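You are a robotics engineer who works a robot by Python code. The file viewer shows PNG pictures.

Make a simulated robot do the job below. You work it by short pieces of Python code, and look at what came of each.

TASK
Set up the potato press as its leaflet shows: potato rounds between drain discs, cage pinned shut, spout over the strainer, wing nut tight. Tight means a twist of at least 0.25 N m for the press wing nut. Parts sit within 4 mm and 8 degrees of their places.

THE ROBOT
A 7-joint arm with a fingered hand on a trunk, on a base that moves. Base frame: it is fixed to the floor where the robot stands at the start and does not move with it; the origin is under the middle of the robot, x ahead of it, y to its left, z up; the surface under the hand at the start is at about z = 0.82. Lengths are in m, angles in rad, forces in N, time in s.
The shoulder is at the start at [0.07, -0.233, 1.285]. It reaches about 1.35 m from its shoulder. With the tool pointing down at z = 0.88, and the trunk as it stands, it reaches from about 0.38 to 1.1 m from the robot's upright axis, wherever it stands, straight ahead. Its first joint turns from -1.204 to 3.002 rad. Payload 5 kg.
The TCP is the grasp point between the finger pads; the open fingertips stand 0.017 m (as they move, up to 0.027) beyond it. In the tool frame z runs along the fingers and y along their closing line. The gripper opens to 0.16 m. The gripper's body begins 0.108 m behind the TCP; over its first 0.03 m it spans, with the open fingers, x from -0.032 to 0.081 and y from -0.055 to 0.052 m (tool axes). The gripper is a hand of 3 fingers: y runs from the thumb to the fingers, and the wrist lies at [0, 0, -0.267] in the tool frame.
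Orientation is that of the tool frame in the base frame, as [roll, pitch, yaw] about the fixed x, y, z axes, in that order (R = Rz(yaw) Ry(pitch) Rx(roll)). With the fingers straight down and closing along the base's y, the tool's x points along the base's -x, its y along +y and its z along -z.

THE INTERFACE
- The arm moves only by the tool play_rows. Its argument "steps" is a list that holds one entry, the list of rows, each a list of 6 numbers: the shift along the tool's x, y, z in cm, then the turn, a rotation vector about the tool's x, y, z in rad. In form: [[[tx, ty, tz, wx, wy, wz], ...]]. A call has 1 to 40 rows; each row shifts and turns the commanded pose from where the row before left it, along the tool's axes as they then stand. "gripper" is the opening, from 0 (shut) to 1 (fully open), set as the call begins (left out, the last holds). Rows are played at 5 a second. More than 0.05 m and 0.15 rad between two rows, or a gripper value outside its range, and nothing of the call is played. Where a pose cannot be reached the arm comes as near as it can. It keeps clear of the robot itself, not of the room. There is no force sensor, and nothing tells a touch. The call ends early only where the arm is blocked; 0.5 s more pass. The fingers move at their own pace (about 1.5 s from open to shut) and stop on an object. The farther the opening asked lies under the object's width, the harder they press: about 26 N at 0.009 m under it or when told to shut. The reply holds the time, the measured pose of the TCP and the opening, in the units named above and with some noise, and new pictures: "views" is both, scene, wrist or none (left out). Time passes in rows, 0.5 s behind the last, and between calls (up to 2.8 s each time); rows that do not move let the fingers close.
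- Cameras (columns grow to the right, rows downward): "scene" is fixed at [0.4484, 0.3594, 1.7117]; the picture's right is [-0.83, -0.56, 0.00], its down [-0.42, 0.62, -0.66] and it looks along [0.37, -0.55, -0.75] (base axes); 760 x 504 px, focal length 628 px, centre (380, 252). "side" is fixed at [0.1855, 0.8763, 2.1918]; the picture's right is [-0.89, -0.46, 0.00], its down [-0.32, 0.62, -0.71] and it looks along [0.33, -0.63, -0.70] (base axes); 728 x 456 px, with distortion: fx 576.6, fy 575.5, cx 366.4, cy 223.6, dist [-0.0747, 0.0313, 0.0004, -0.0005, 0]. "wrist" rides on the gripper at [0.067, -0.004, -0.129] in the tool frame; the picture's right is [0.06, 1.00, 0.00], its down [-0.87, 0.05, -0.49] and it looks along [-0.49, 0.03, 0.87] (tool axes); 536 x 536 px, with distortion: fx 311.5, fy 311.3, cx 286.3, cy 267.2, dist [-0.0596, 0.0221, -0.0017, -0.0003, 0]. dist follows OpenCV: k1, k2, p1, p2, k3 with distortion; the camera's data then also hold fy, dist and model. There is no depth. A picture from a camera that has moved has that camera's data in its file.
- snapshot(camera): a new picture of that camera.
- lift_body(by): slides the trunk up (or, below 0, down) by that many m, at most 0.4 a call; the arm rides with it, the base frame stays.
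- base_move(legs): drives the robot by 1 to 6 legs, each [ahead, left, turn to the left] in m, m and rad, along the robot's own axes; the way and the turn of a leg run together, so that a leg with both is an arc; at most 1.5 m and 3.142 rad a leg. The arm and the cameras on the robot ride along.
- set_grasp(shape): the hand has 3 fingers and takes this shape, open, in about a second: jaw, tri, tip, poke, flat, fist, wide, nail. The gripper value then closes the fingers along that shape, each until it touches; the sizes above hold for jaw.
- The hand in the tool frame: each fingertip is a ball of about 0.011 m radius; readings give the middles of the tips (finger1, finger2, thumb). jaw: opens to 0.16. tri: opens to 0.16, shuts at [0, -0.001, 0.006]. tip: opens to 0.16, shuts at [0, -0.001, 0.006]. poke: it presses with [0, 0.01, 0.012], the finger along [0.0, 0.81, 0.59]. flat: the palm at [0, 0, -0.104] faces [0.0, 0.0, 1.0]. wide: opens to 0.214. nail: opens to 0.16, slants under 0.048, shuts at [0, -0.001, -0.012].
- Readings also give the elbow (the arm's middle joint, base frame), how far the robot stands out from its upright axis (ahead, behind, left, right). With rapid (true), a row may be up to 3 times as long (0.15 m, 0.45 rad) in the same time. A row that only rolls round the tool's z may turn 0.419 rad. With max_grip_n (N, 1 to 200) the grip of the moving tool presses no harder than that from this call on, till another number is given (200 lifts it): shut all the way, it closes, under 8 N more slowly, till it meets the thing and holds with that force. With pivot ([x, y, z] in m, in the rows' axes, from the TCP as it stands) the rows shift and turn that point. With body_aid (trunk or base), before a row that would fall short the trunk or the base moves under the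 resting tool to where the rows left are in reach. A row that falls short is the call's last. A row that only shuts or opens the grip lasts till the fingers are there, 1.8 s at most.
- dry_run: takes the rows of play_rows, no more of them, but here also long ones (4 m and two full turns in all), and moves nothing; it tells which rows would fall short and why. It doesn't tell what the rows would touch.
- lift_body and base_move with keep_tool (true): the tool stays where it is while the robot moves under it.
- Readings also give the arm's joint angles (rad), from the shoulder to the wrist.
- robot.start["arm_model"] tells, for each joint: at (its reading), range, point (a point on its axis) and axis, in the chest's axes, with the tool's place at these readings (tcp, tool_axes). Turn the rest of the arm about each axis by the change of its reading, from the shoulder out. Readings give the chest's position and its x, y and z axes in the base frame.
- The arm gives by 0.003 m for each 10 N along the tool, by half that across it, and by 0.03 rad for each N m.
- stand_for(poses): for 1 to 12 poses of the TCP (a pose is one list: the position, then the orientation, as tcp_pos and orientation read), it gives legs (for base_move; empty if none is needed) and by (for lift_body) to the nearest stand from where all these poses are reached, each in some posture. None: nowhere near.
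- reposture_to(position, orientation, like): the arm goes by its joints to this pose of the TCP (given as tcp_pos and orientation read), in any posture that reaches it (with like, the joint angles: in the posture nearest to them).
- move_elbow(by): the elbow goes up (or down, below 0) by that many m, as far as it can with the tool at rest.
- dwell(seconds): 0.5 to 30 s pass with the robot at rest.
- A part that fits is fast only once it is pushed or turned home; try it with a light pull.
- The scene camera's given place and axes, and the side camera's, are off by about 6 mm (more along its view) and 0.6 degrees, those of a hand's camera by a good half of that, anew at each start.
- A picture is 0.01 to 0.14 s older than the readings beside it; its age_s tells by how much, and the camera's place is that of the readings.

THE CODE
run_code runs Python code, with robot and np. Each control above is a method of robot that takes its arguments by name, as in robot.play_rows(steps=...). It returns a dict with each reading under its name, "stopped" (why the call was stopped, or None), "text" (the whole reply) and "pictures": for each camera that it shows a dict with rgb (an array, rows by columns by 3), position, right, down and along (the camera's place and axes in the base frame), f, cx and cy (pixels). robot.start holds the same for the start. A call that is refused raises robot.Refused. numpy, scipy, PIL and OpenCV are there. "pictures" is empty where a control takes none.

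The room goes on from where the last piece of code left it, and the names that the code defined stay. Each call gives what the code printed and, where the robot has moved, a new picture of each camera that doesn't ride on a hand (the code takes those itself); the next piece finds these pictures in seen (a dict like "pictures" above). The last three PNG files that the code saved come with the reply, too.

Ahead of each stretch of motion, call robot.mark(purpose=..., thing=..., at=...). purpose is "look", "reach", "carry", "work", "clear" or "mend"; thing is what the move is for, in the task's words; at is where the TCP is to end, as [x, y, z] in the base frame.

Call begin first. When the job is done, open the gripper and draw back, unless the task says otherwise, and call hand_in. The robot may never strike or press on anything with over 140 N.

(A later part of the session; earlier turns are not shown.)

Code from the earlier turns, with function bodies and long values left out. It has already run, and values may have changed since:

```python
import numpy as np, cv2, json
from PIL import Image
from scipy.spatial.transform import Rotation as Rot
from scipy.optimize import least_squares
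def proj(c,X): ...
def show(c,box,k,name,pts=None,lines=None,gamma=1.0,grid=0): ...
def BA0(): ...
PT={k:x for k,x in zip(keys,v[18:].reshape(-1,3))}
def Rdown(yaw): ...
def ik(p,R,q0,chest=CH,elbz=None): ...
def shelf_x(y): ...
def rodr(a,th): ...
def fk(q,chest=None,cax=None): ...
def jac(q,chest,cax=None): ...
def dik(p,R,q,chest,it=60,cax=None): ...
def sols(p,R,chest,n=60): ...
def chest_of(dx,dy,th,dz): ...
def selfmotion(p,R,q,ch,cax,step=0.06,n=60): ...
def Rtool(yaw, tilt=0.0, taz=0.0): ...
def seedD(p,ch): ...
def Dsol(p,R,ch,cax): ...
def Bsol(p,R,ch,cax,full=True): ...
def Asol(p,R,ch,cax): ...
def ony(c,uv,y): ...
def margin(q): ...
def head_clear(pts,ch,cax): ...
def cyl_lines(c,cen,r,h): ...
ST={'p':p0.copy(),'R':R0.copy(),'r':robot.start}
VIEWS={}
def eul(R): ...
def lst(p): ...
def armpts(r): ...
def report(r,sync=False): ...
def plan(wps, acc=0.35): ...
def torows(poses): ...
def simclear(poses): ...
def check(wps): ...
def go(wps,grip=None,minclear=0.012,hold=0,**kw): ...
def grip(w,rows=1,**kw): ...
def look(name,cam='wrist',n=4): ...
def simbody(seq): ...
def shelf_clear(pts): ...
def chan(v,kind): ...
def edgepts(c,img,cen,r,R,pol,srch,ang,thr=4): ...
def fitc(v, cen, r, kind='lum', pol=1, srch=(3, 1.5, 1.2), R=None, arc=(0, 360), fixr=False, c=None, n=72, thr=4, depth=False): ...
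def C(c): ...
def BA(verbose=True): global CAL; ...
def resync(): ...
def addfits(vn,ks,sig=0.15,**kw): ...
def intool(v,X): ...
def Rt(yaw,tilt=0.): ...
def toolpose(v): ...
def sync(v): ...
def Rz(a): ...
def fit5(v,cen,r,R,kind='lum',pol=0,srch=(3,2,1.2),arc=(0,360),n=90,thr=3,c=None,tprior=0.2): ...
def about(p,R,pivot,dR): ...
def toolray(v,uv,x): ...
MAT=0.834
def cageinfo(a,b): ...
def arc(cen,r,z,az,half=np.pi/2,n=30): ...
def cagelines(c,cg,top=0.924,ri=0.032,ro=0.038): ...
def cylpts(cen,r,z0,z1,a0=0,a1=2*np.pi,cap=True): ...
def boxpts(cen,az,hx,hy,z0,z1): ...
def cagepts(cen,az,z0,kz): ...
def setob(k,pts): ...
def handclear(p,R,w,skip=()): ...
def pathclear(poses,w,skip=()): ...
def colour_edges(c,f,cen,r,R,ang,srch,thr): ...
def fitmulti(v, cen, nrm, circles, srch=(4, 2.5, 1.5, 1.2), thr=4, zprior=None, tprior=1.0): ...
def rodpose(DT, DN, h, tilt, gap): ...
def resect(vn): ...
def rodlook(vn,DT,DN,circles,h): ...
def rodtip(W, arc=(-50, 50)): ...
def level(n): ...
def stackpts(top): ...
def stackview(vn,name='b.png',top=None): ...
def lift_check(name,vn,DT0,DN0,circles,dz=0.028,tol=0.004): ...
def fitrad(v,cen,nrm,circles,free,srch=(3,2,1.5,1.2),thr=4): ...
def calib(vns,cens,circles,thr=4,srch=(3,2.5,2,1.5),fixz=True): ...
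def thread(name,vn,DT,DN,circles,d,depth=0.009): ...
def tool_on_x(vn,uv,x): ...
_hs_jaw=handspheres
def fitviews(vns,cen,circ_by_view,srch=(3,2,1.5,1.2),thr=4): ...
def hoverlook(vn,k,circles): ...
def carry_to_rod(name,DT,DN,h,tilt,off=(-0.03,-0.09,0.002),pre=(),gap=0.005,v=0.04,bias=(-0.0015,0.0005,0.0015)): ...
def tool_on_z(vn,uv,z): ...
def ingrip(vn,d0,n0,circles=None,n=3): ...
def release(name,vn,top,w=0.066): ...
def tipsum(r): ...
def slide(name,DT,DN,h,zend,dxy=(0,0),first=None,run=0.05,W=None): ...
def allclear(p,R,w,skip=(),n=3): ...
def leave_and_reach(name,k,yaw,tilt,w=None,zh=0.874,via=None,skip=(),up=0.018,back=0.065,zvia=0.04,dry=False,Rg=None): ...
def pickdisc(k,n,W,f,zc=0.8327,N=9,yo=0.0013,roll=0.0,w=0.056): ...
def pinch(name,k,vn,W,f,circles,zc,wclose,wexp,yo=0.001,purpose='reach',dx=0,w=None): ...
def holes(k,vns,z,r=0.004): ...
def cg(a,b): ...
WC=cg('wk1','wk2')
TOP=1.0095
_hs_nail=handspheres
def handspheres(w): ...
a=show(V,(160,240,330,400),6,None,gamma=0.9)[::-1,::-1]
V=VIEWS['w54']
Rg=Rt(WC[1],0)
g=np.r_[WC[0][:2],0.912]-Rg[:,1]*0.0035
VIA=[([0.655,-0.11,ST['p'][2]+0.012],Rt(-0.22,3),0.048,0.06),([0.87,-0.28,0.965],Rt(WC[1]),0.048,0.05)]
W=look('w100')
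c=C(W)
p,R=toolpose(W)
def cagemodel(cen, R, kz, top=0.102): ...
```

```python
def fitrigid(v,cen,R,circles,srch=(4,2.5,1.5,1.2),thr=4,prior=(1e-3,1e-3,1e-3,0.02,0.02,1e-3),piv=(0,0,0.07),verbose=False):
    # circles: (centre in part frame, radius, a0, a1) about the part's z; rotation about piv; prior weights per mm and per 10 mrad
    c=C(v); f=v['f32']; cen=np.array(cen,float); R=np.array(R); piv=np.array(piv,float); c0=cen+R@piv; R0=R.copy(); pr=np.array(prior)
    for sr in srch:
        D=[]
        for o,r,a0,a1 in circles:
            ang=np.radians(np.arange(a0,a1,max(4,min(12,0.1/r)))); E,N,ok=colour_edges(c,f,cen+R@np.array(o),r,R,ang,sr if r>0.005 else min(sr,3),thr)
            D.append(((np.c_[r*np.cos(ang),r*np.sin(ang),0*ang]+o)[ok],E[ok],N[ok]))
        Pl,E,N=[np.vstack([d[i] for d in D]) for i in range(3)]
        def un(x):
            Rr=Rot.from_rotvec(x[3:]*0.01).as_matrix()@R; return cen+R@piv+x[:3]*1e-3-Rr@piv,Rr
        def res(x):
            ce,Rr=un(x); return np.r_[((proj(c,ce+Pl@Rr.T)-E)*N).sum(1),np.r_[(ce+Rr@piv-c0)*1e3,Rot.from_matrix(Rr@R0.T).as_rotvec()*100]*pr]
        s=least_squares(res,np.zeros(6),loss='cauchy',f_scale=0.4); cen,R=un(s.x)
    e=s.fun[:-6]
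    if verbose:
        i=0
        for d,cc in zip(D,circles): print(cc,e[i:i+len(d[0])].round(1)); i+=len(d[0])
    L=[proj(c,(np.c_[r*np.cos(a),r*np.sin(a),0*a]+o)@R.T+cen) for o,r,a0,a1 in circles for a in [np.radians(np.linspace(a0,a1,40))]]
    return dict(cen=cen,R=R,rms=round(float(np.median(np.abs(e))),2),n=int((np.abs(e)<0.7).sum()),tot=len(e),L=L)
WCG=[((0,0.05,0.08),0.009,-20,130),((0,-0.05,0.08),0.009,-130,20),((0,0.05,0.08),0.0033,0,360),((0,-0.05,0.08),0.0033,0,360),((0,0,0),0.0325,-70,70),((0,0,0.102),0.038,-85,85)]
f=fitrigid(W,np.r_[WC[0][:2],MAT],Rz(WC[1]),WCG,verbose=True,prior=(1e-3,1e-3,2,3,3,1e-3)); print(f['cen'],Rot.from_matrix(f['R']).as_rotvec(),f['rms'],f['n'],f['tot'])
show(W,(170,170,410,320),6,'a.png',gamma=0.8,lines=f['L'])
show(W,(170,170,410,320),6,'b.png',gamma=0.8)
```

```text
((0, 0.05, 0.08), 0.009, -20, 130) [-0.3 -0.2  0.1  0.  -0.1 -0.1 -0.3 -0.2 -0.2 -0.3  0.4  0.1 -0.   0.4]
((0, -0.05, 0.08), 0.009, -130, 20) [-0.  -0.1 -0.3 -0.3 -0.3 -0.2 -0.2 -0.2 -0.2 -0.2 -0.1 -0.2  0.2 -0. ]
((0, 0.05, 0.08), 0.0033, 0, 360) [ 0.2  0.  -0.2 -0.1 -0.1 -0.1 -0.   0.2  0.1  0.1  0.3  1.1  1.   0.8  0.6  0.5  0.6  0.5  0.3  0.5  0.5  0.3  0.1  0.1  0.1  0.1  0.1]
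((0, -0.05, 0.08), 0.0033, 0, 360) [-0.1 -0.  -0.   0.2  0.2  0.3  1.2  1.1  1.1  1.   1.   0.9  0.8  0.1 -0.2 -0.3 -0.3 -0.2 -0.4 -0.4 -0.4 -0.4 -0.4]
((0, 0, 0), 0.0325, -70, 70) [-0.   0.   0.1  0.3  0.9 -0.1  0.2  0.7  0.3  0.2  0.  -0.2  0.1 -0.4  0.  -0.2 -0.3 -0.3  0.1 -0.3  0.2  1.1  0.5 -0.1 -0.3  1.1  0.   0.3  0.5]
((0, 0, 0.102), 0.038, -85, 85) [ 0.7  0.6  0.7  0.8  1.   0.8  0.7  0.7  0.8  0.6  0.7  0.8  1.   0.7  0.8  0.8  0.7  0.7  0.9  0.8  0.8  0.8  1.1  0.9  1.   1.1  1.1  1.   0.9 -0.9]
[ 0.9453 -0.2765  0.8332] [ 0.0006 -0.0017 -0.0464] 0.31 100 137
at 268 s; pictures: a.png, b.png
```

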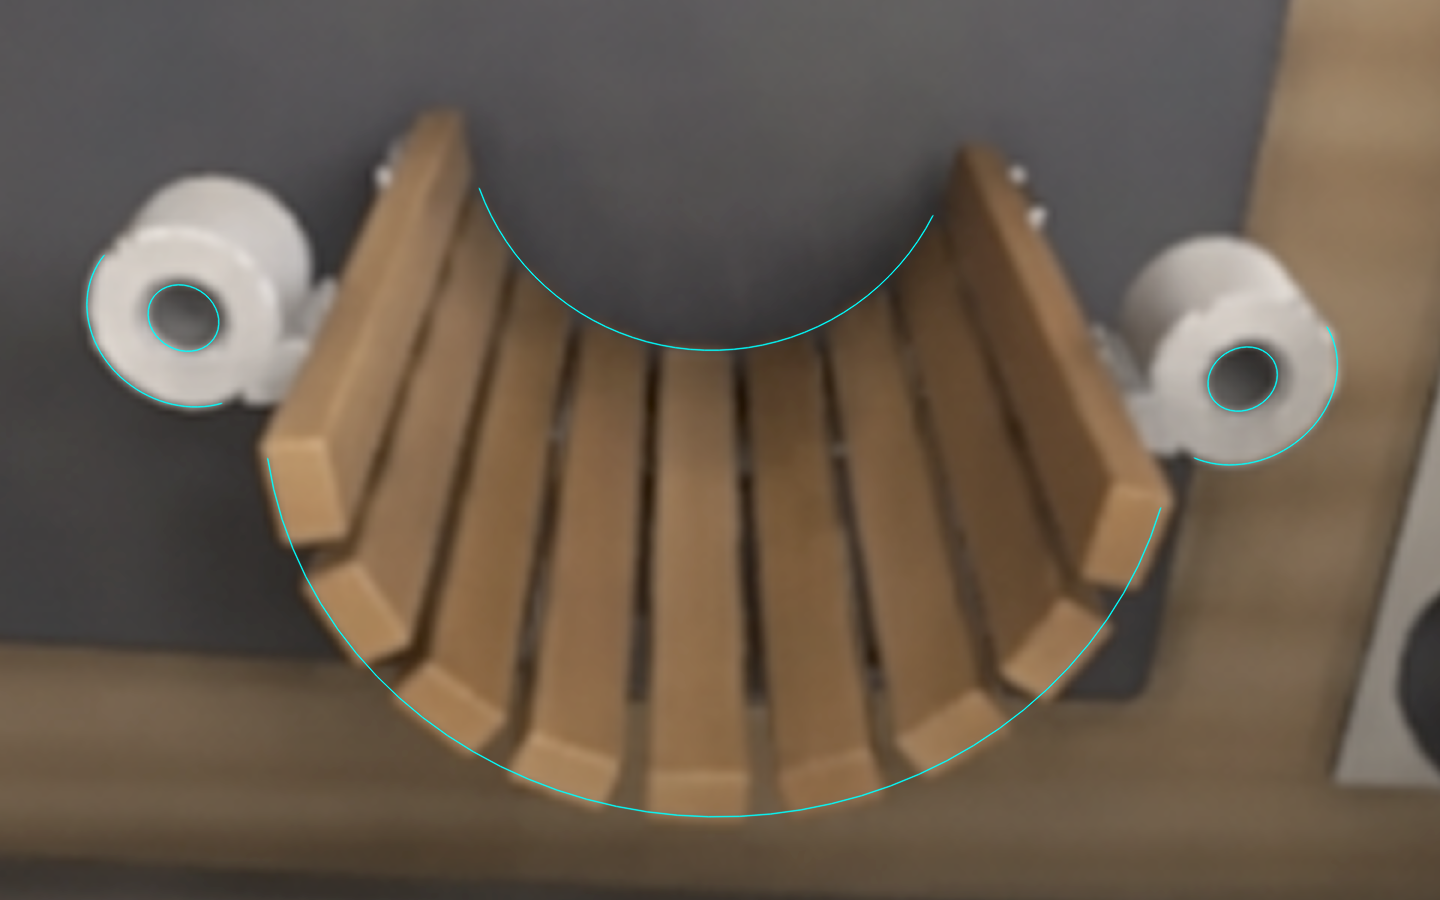

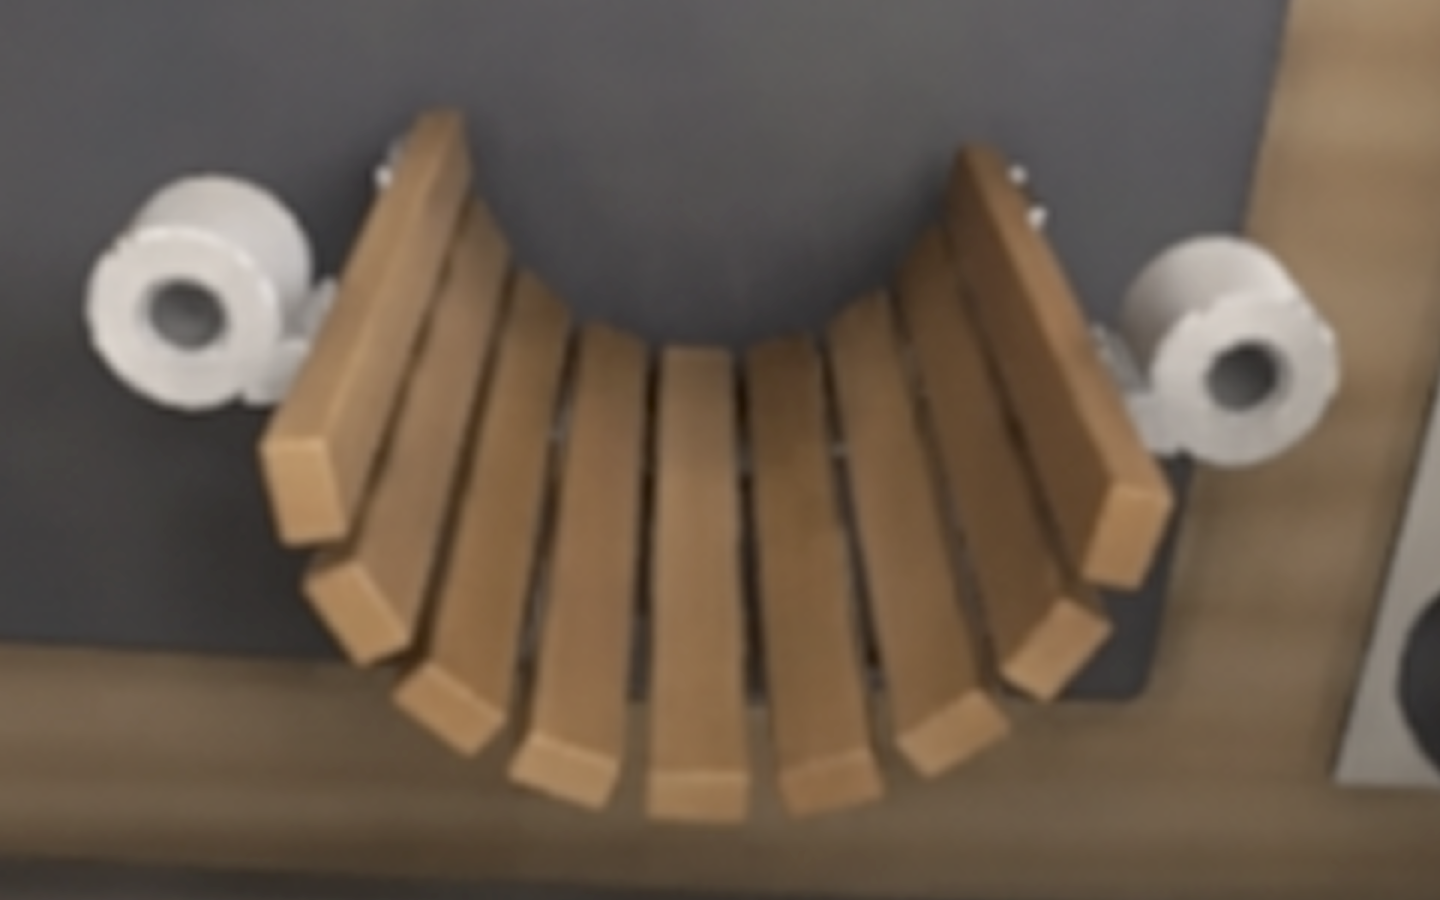

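```python
WCG=[((0,0.05,0.08),0.009,-20,130),((0,-0.05,0.08),0.009,-130,20),((0,0.05,0.0795),0.0033,-100,100),((0,-0.05,0.0795),0.0033,-100,100),((0,0.05,0.08),0.0038,130,230),((0,-0.05,0.08),0.0038,130,230),((0,0,0),0.0326,-70,70),((0,0,0.102),0.0384,-85,85)]
f=fitrigid(W,np.r_[WC[0][:2],MAT],Rz(WC[1]),WCG,prior=(1e-3,1e-3,2,3,3,1e-3)); cen0,R0=f['cen'],f['R']; az=np.arctan2(R0[1,0],R0[0,0]); print(cen0,az,f['rms'])
sync(W); Rg=Rt(az,0); tgt=np.r_[(cen0+R0@[0,0,0.072])[:2],0.9125]-Rg[:,1]*0.0047+[0.0005,0.0005,0]
robot.mark(purpose='reach',thing='cage half with the white knuckles',at=lst(tgt))
go([(tgt,Rg,0.012)],hold=1)
def cageinhand(vn,cen,R,circles,**kw):
    W=look(vn,n=3); p,Rt_=toolpose(W); f=fitrigid(W,cen,R,circles,**kw); K=intool(W,f['cen']+f['R']@[0,0,circles[0][0][2]])
    print(vn,'tcp',p,'foot',f['cen'],'up',f['R'][:,2].round(4),'az',round(np.arctan2(f['R'][1,0],f['R'][0,0]),4),'knuckle top in tool',K,f['rms'],f['n'],f['tot'])
    f['ct']=intool(W,f['cen']); f['Rt']=Rt_.T@f['R']; show(W,(100,140,470,380),3.5,'a.png',gamma=0.8,lines=f['L']); return W,f
W,f=cageinhand('w101',cen0,R0,WCG,prior=(1e-3,1e-3,1,1,1,1e-3))
```

```text
[ 0.9452 -0.2765  0.8334] -0.04718837367141142 0.19
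4 rows; clear (np.float64(0.07), np.float64(0.07), array([ 2.34,  0.04, -2.19,  1.36, -1.18,  0.86,  0.96]), np.float64(0.0))
t 269.3 tcp [ 0.9445 -0.2822  0.9112] err mm [-0.9 -1.6 -1.3] rot [ 2. -1. -1.] w 0.1297 stop None
   q [2.335, 0.04, -2.18, 1.367, -1.19, 0.852, 0.96] elb [0.5255, -0.4582, 1.3186] chest z 0.9448 shelf 0.084 tips [[0.0149, 0.0751, 0.0075], [-0.0147, 0.0752, 0.0074], [0.0002, -0.0758, 0.0053]]
w101 tcp [ 0.945  -0.2823  0.9126] foot [ 0.9459 -0.277   0.8338] up [0.0019 0.0012 1.    ] az -0.0444 knuckle top in tool [-0.0007  0.0055 -0.0012] 0.29 128 137
at 269 s; pictures: scene, side, a.png
```

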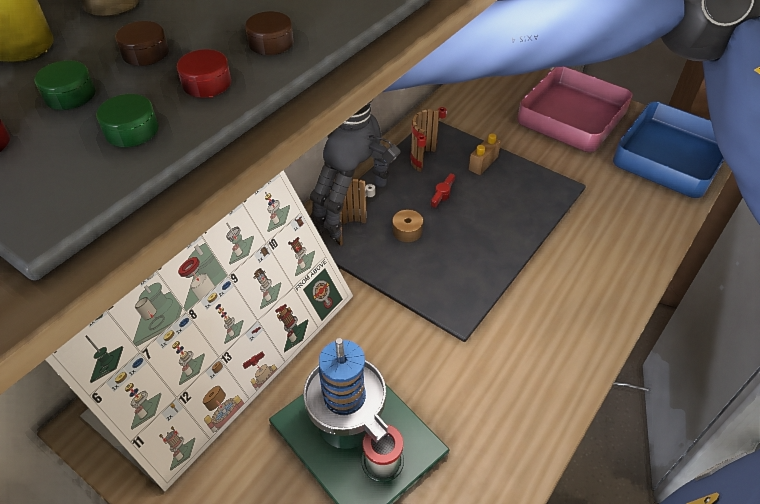

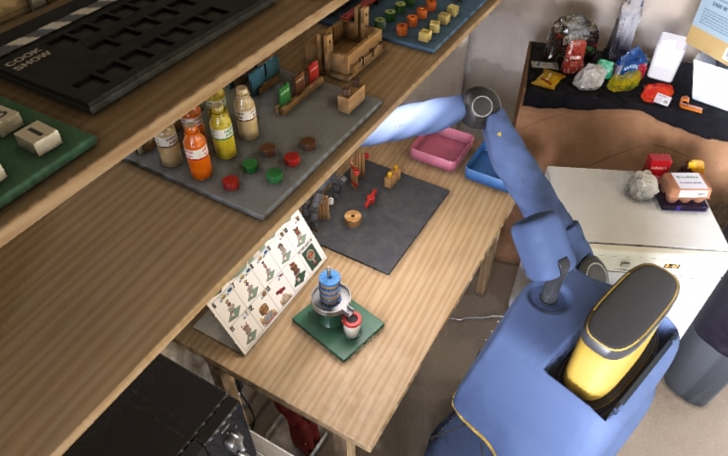

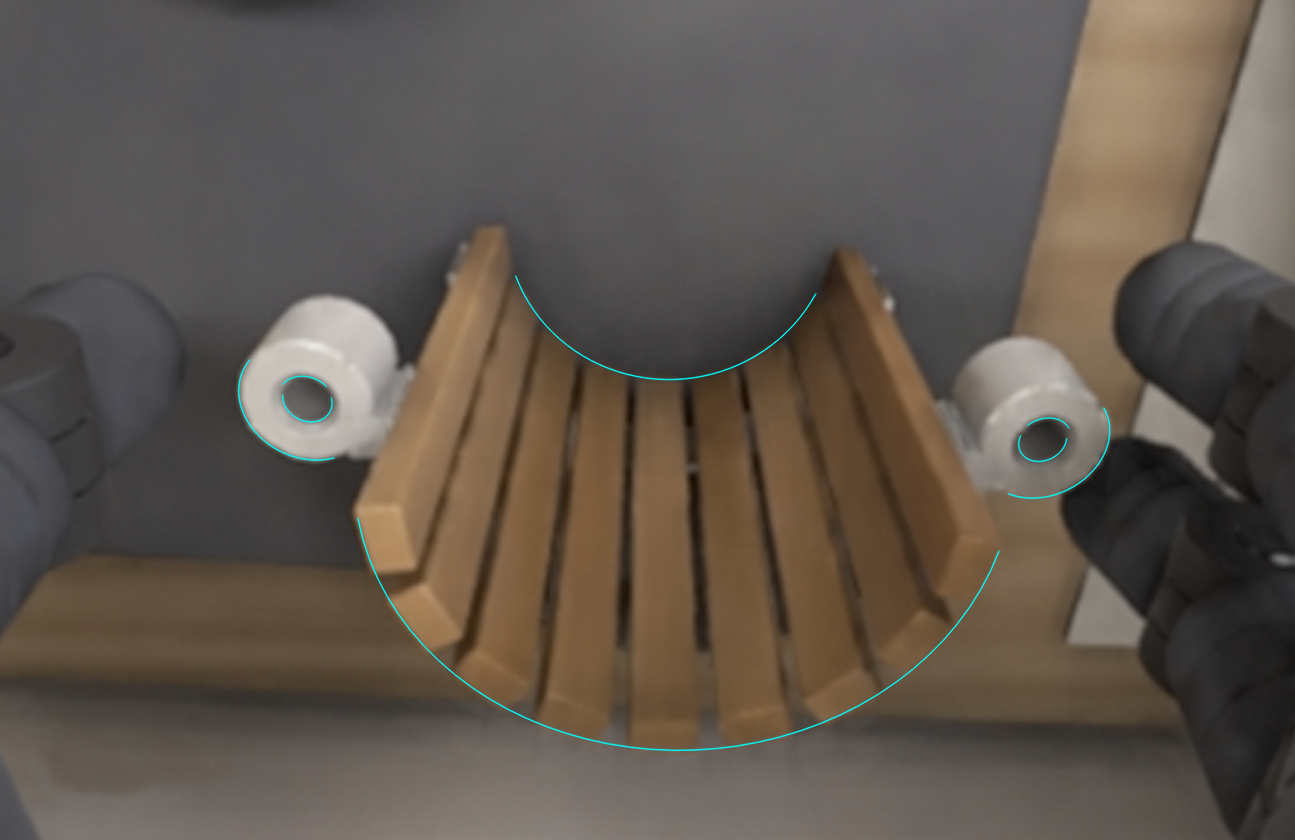

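```python
r=grip(0.095,rows=1,max_grip_n=7)
W,f=cageinhand('w102',f['cen'],f['R'],WCG,prior=(1e-3,1e-3,0.3,0.1,0.1,1e-3))
```

```text
t 270.4 tcp [ 0.9445 -0.2823  0.9112] err mm [-0.9 -1.7 -1.3] rot [ 2. -1. -1.] w 0.104 stop None
   q [2.335, 0.04, -2.18, 1.367, -1.19, 0.852, 0.96] elb [0.5255, -0.4582, 1.3186] chest z 0.9448 shelf 0.084 tips [[0.0146, 0.0598, 0.0065], [-0.0148, 0.0605, 0.0073], [-0.0005, -0.0713, 0.0049]]
w102 tcp [ 0.945  -0.2824  0.9126] foot [ 0.9452 -0.2778  0.835 ] up [0.0038 0.0083 1.    ] az -0.0303 knuckle top in tool [-0.0003  0.0053 -0.0024] 0.4 45 64
at 271 s; pictures: scene, side, a.png
```

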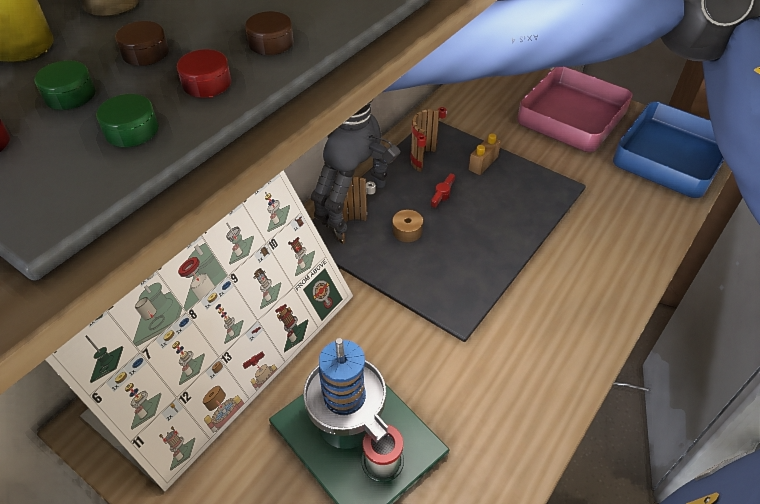

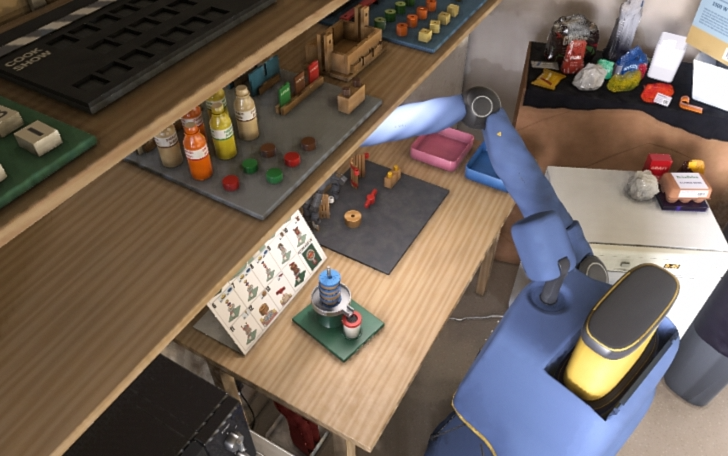

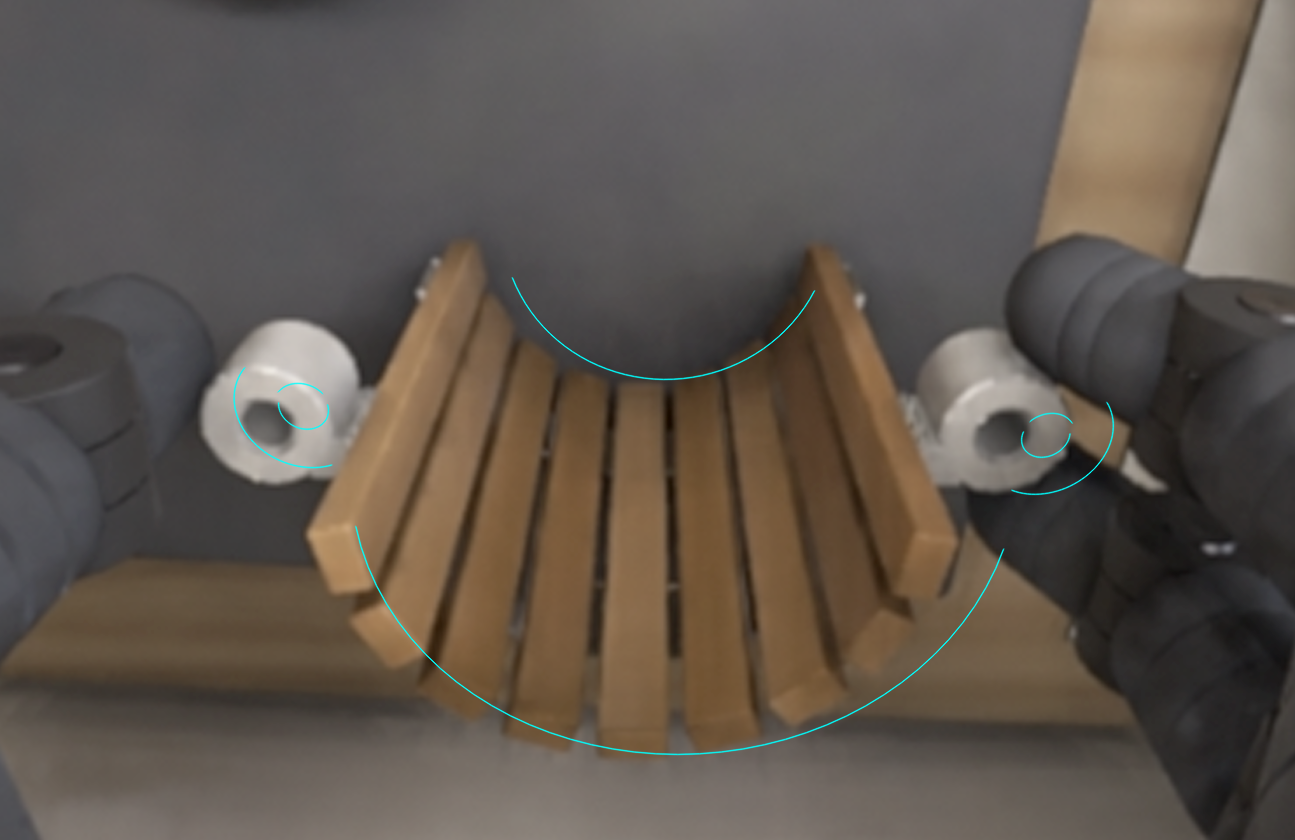

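```python
def cageinhand(vn,cen,R,circles,starts=((0,0,0,0),),n=3,**kw):
    W=look(vn,n=n); p,Rt_=toolpose(W); best=None; kz=circles[0][0][2]
    for dx,dy,dz,da in starts:
        f=fitrigid(W,cen+Rt_@np.array([dx,dy,dz])*1e-3,Rz(da)@R,circles,**kw)
        if best is None or f['n']>best['n']: best=f
    f=fitrigid(W,best['cen'],best['R'],circles,**kw); K=intool(W,f['cen']+f['R']@[0,0,kz])
    print(vn,'tcp',p,'foot',f['cen'],'up',f['R'][:,2].round(4),'az',round(np.arctan2(f['R'][1,0],f['R'][0,0]),4),'knuckle top in tool',K,f['rms'],f['n'],f['tot'])
    f['ct']=intool(W,f['cen']); f['Rt']=Rt_.T@f['R']; print('  knuckles in tool',[intool(W,f['cen']+f['R']@[0,s*0.05,kz-0.008]) for s in (1,-1)])
    show(W,(100,140,470,380),3.5,'a.png',gamma=0.8,lines=f['L']); return W,f
ST8=[(dx,dy,0,da) for dx in (-1.5,0,1.5) for dy in (-5,-2.5,0,2.5) for da in (-0.04,0,0.04)]
W,f=cageinhand('w103',cen0,R0,WCG,starts=ST8,prior=(1e-3,1e-3,0.3,0.05,0.05,1e-3))
```

```text
w103 tcp [ 0.945  -0.2824  0.9126] foot [ 0.9467 -0.2827  0.8343] up [ 0.0052 -0.0007  1.    ] az 0.0057 knuckle top in tool [-0.0021 -0.0002 -0.0017] 0.25 126 138
  knuckles in tool [array([0.0005, 0.0497, 0.0064]), array([-0.0046, -0.0501,  0.0063])]
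at 271 s; pictures: a.png
```

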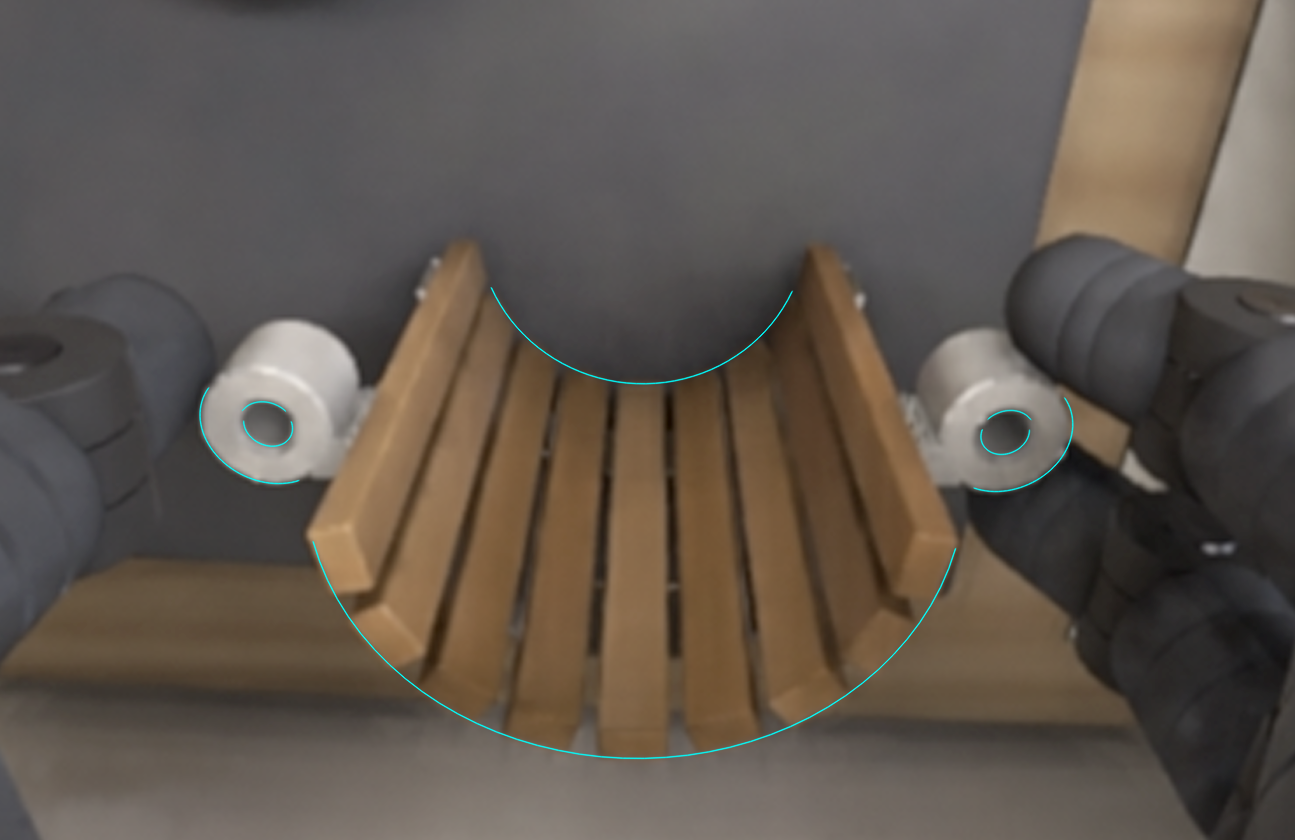

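```python
p=ST['p'].copy(); robot.mark(purpose='carry',thing='cage half with the white knuckles',at=lst(np.r_[PT['rodbot'][:2],0.996]))
go([(p+[0,0,0.012],ST['R'],0.004)],max_grip_n=12,hold=1)
W,f=cageinhand('w104',f['cen']+[0,0,0.012],f['R'],WCG,starts=[(0,0,0,0),(-1.5,0,0,0.03),(0,-2,0,0),(0,2,0,0)],prior=(1e-3,1e-3,0.1,0.02,0.02,1e-3))
print(f['ct'],f['Rt'])
```

```text
3 rows; clear (np.float64(0.078), np.float64(0.078), array([ 2.35,  0.03, -2.18,  1.35, -1.2 ,  0.88,  0.94]), np.float64(0.0))
t 271.8 tcp [ 0.9434 -0.2808  0.9244] err mm [-2.  -0.2 -0.1] rot [ 2. -1. -1.] w 0.0926 stop None
   q [2.356, 0.03, -2.196, 1.354, -1.183, 0.881, 0.955] elb [0.5203, -0.4516, 1.3261] chest z 0.9437 shelf 0.077 tips [[0.0148, 0.0566, 0.0061], [-0.0143, 0.056, 0.0057], [-0.0013, -0.0576, 0.0051]]
w104 tcp [ 0.9436 -0.2812  0.9244] foot [ 0.9468 -0.2822  0.8468] up [ 0.0066 -0.0561  0.9984] az 0.0225 knuckle top in tool [-0.0041 -0.0053 -0.0023] 0.34 30 38
  knuckles in tool [array([-0.0005,  0.0449,  0.003 ]), array([-0.0075, -0.0547,  0.0084])]
[-0.0033 -0.0011  0.0776] [[-0.9974  0.0709 -0.0094]
 [ 0.0713  0.996  -0.053 ]
 [ 0.0056 -0.0536 -0.9985]]
at 273 s; pictures: scene, side, a.png
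```

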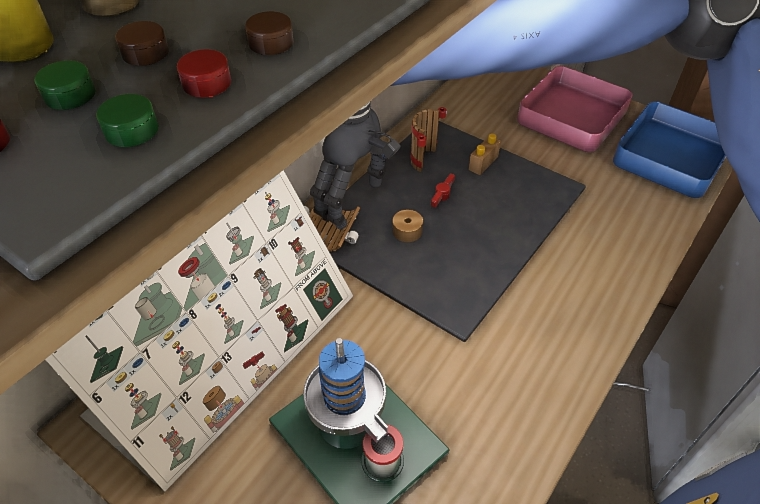

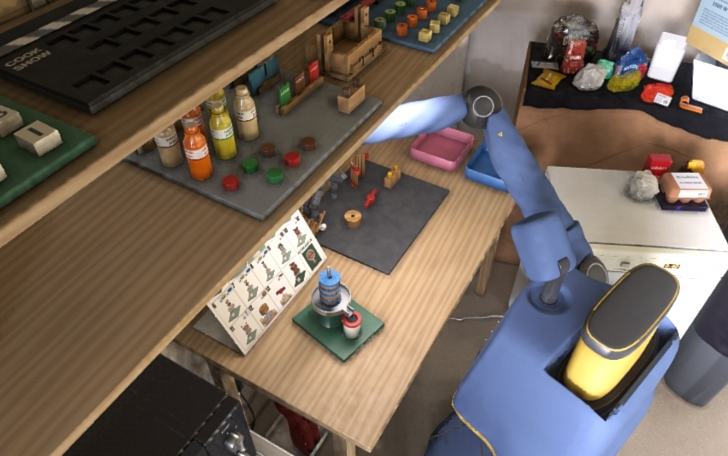

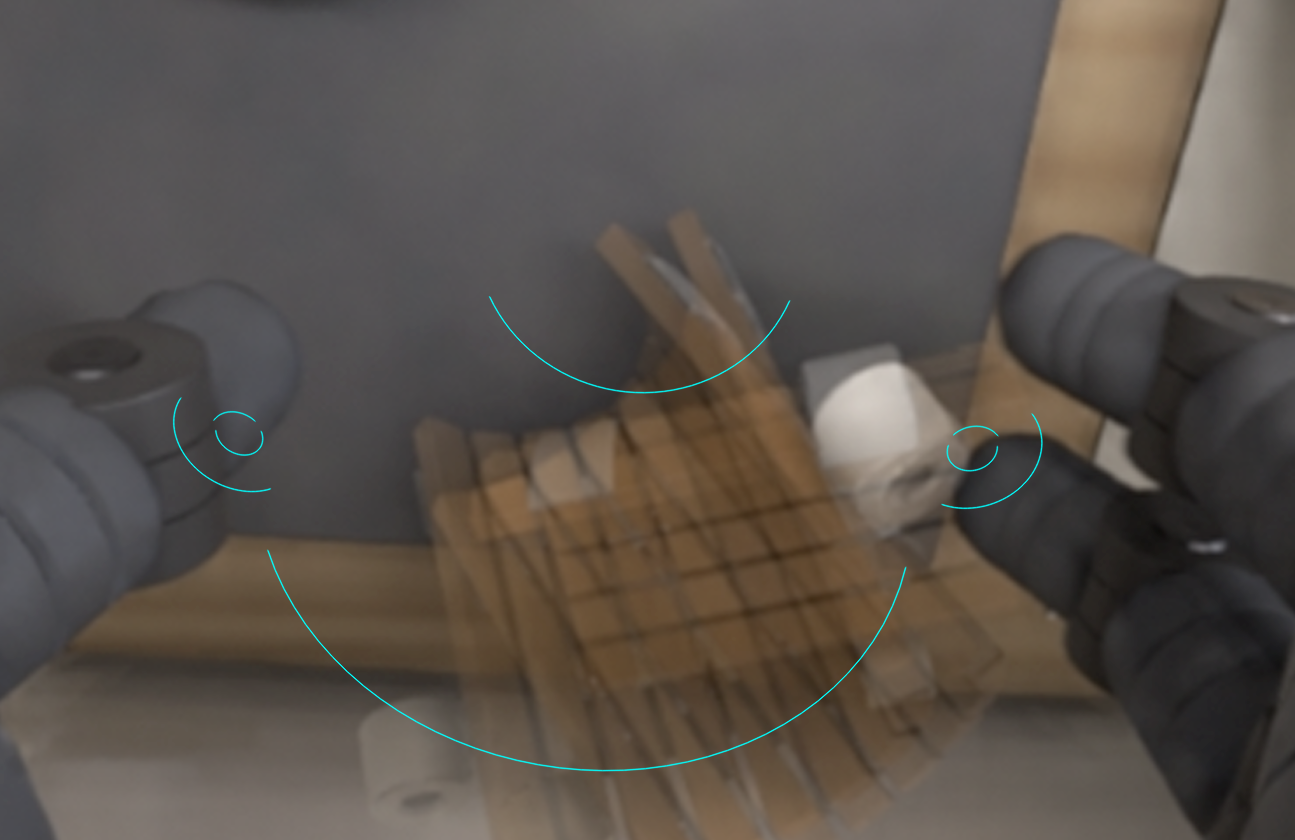

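```python
W=look('w105',n=6); show(W,(0,60,536,500),2.2,'a.png',gamma=0.7,grid=50)
S=look('s105','scene',8); show(S,(280,150,420,290),7,'b.png',gamma=0.7,grid=20)
D=look('d105','side',8); show(D,(280,170,380,270),9,'c.png',gamma=0.7,grid=20)
```

```text
at 273 s; pictures: a.png, b.png, c.png
```

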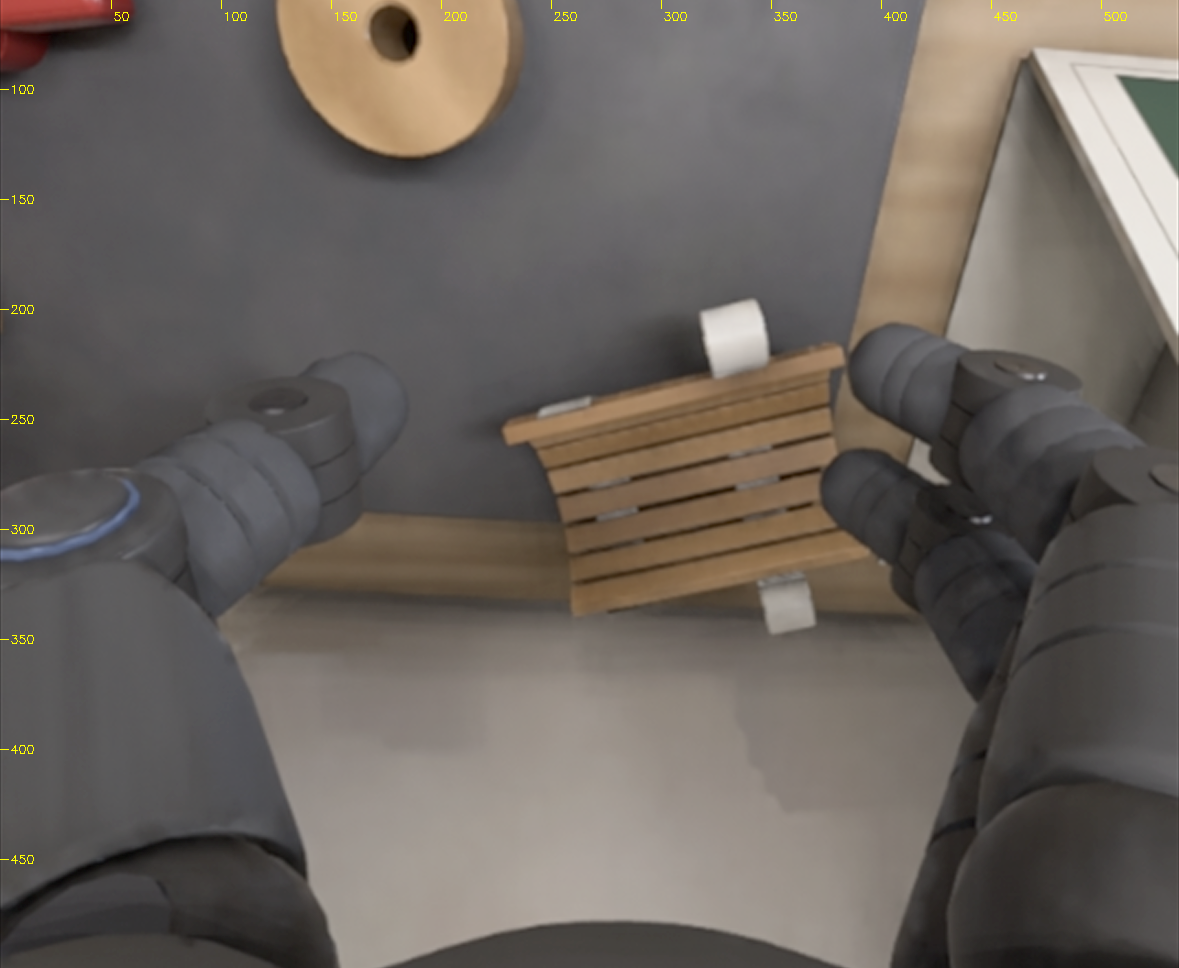

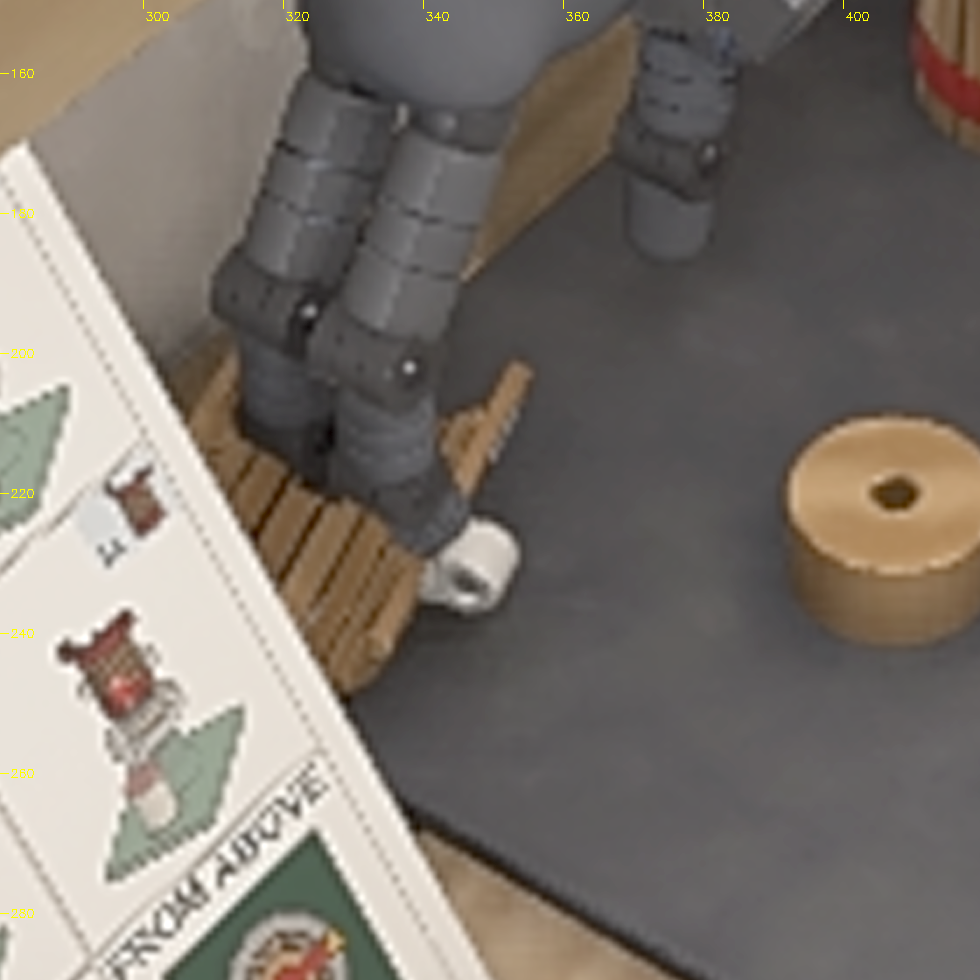

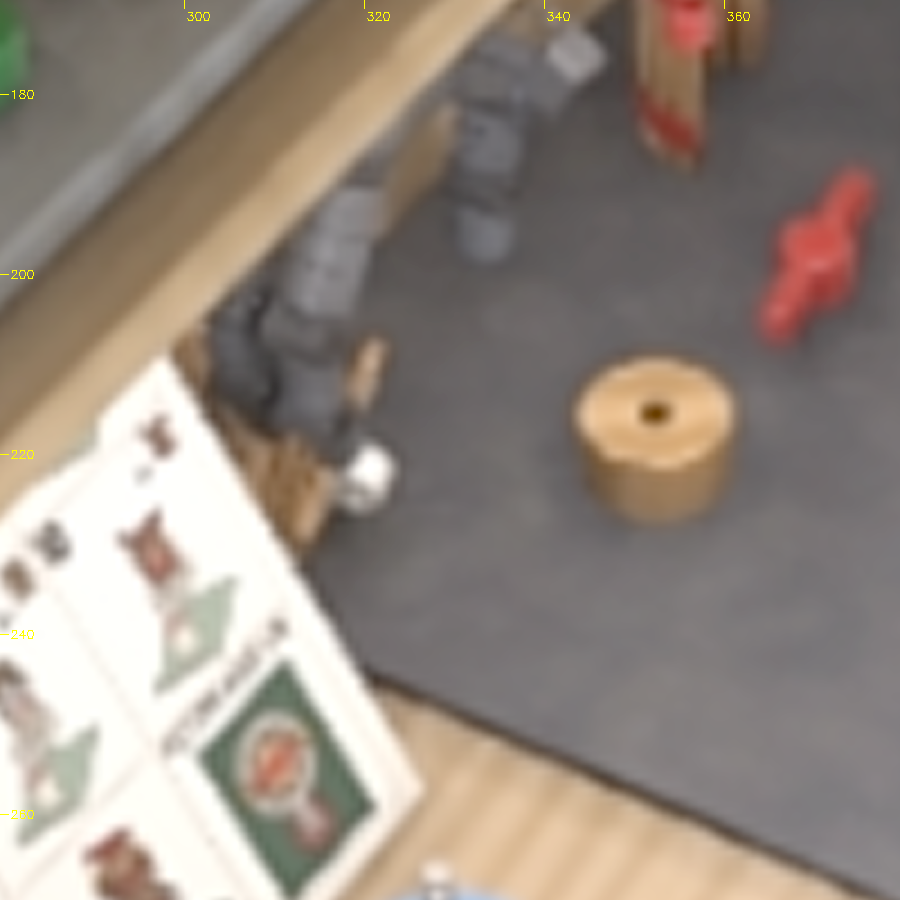

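```python
def stavecorners(i,z,hw=0.0052,ri=0.0326,ro=0.0382):
    a=np.radians(-80+20*i); n=np.array([np.cos(a),np.sin(a),0]); t=np.array([-np.sin(a),np.cos(a),0])
    return np.array([n*r+t*s*hw+[0,0,z] for r,s in ((ri,-1),(ro,-1),(ro,1),(ri,1))])
def cagewire(cen,R,kz):
    L=[]; b=np.radians(np.linspace(0,360,30))
    for i in range(9):
        A=stavecorners(i,0); B=stavecorners(i,0.102); L+=[np.vstack([A,A[:1]]),np.vstack([B,B[:1]])]
        if i in (0,8): L+=[np.array([A[j],B[j]]) for j in range(4)]
    L+=[np.c_[0.009*np.cos(b),s*0.05+0.009*np.sin(b),z+0*b] for s in (1,-1) for z in (kz,kz-0.016)]
    return [x@R.T+cen for x in L]
def lying(x):
    # x: axis middle xy, z, heading of the axis, roll about it, pitch
    R=Rz(x[3])@Rot.from_rotvec([0,x[5],0]).as_matrix()@Rot.from_rotvec([x[4],0,0]).as_matrix()@np.array([[0,0,1],[0,1,0],[-1,0,0.]])
    return np.array(x[:3])-R[:,2]*0.051,R
W=VIEWS['w105']; S=VIEWS['s105']; cw=C(W); cs=C(S)
obs=[(cw,(0,0.05,0.072),(333.5,213)),(cw,(0,-0.05,0.072),(357.5,334)),(cw,(0.001,0.0385,0),(227.5,252.5)),(cw,(0.001,0.0385,0.102),(380,215.5)),(cw,(0.001,-0.0385,0),(260.5,339.5)),(cs,(0,0.05,0.08),(346.5,233)),(cs,(0.001,0.036,0),(353.5,202))]
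def res(x):
    cen,R=lying(x); return np.r_[np.concatenate([proj(c,cen+R@np.array(P))[0]-uv for c,P,uv in obs]),(x[2]-0.874)*500,x[5]*100]
s=least_squares(res,[0.985,-0.25,0.874,1.83,0,0]); print(s.x,s.fun.round(1)); LC,LR=lying(s.x); print(LC,LR)
show(W,(200,180,430,360),5,'a.png',gamma=0.7,lines=[proj(cw,x) for x in cagewire(LC,LR,0.08)])
show(S,(290,180,380,270),10,'b.png',gamma=0.7,lines=[proj(cs,x) for x in cagewire(LC,LR,0.08)])
V=VIEWS['w100']; show(V,(170,170,410,320),5,'c.png',gamma=0.8,lines=[proj(C(V),x) for x in cagewire(cen0,R0,0.08)])
```

```text
[ 0.993  -0.2579  0.8718  1.8405 -0.0361 -0.0002] [-1.8 -2.  -1.5  0.1  0.9  0.4  1.7  0.9  1.   0.6 -0.6 -0.6  0.6 -0.9 -1.1 -0. ]
[ 1.0066 -0.307   0.8718] [[ 0.0348 -0.9632 -0.2664]
 [ 0.0098 -0.2662  0.9639]
 [-0.9993 -0.0361  0.0002]]
at 273 s; pictures: a.png, b.png, c.png
```

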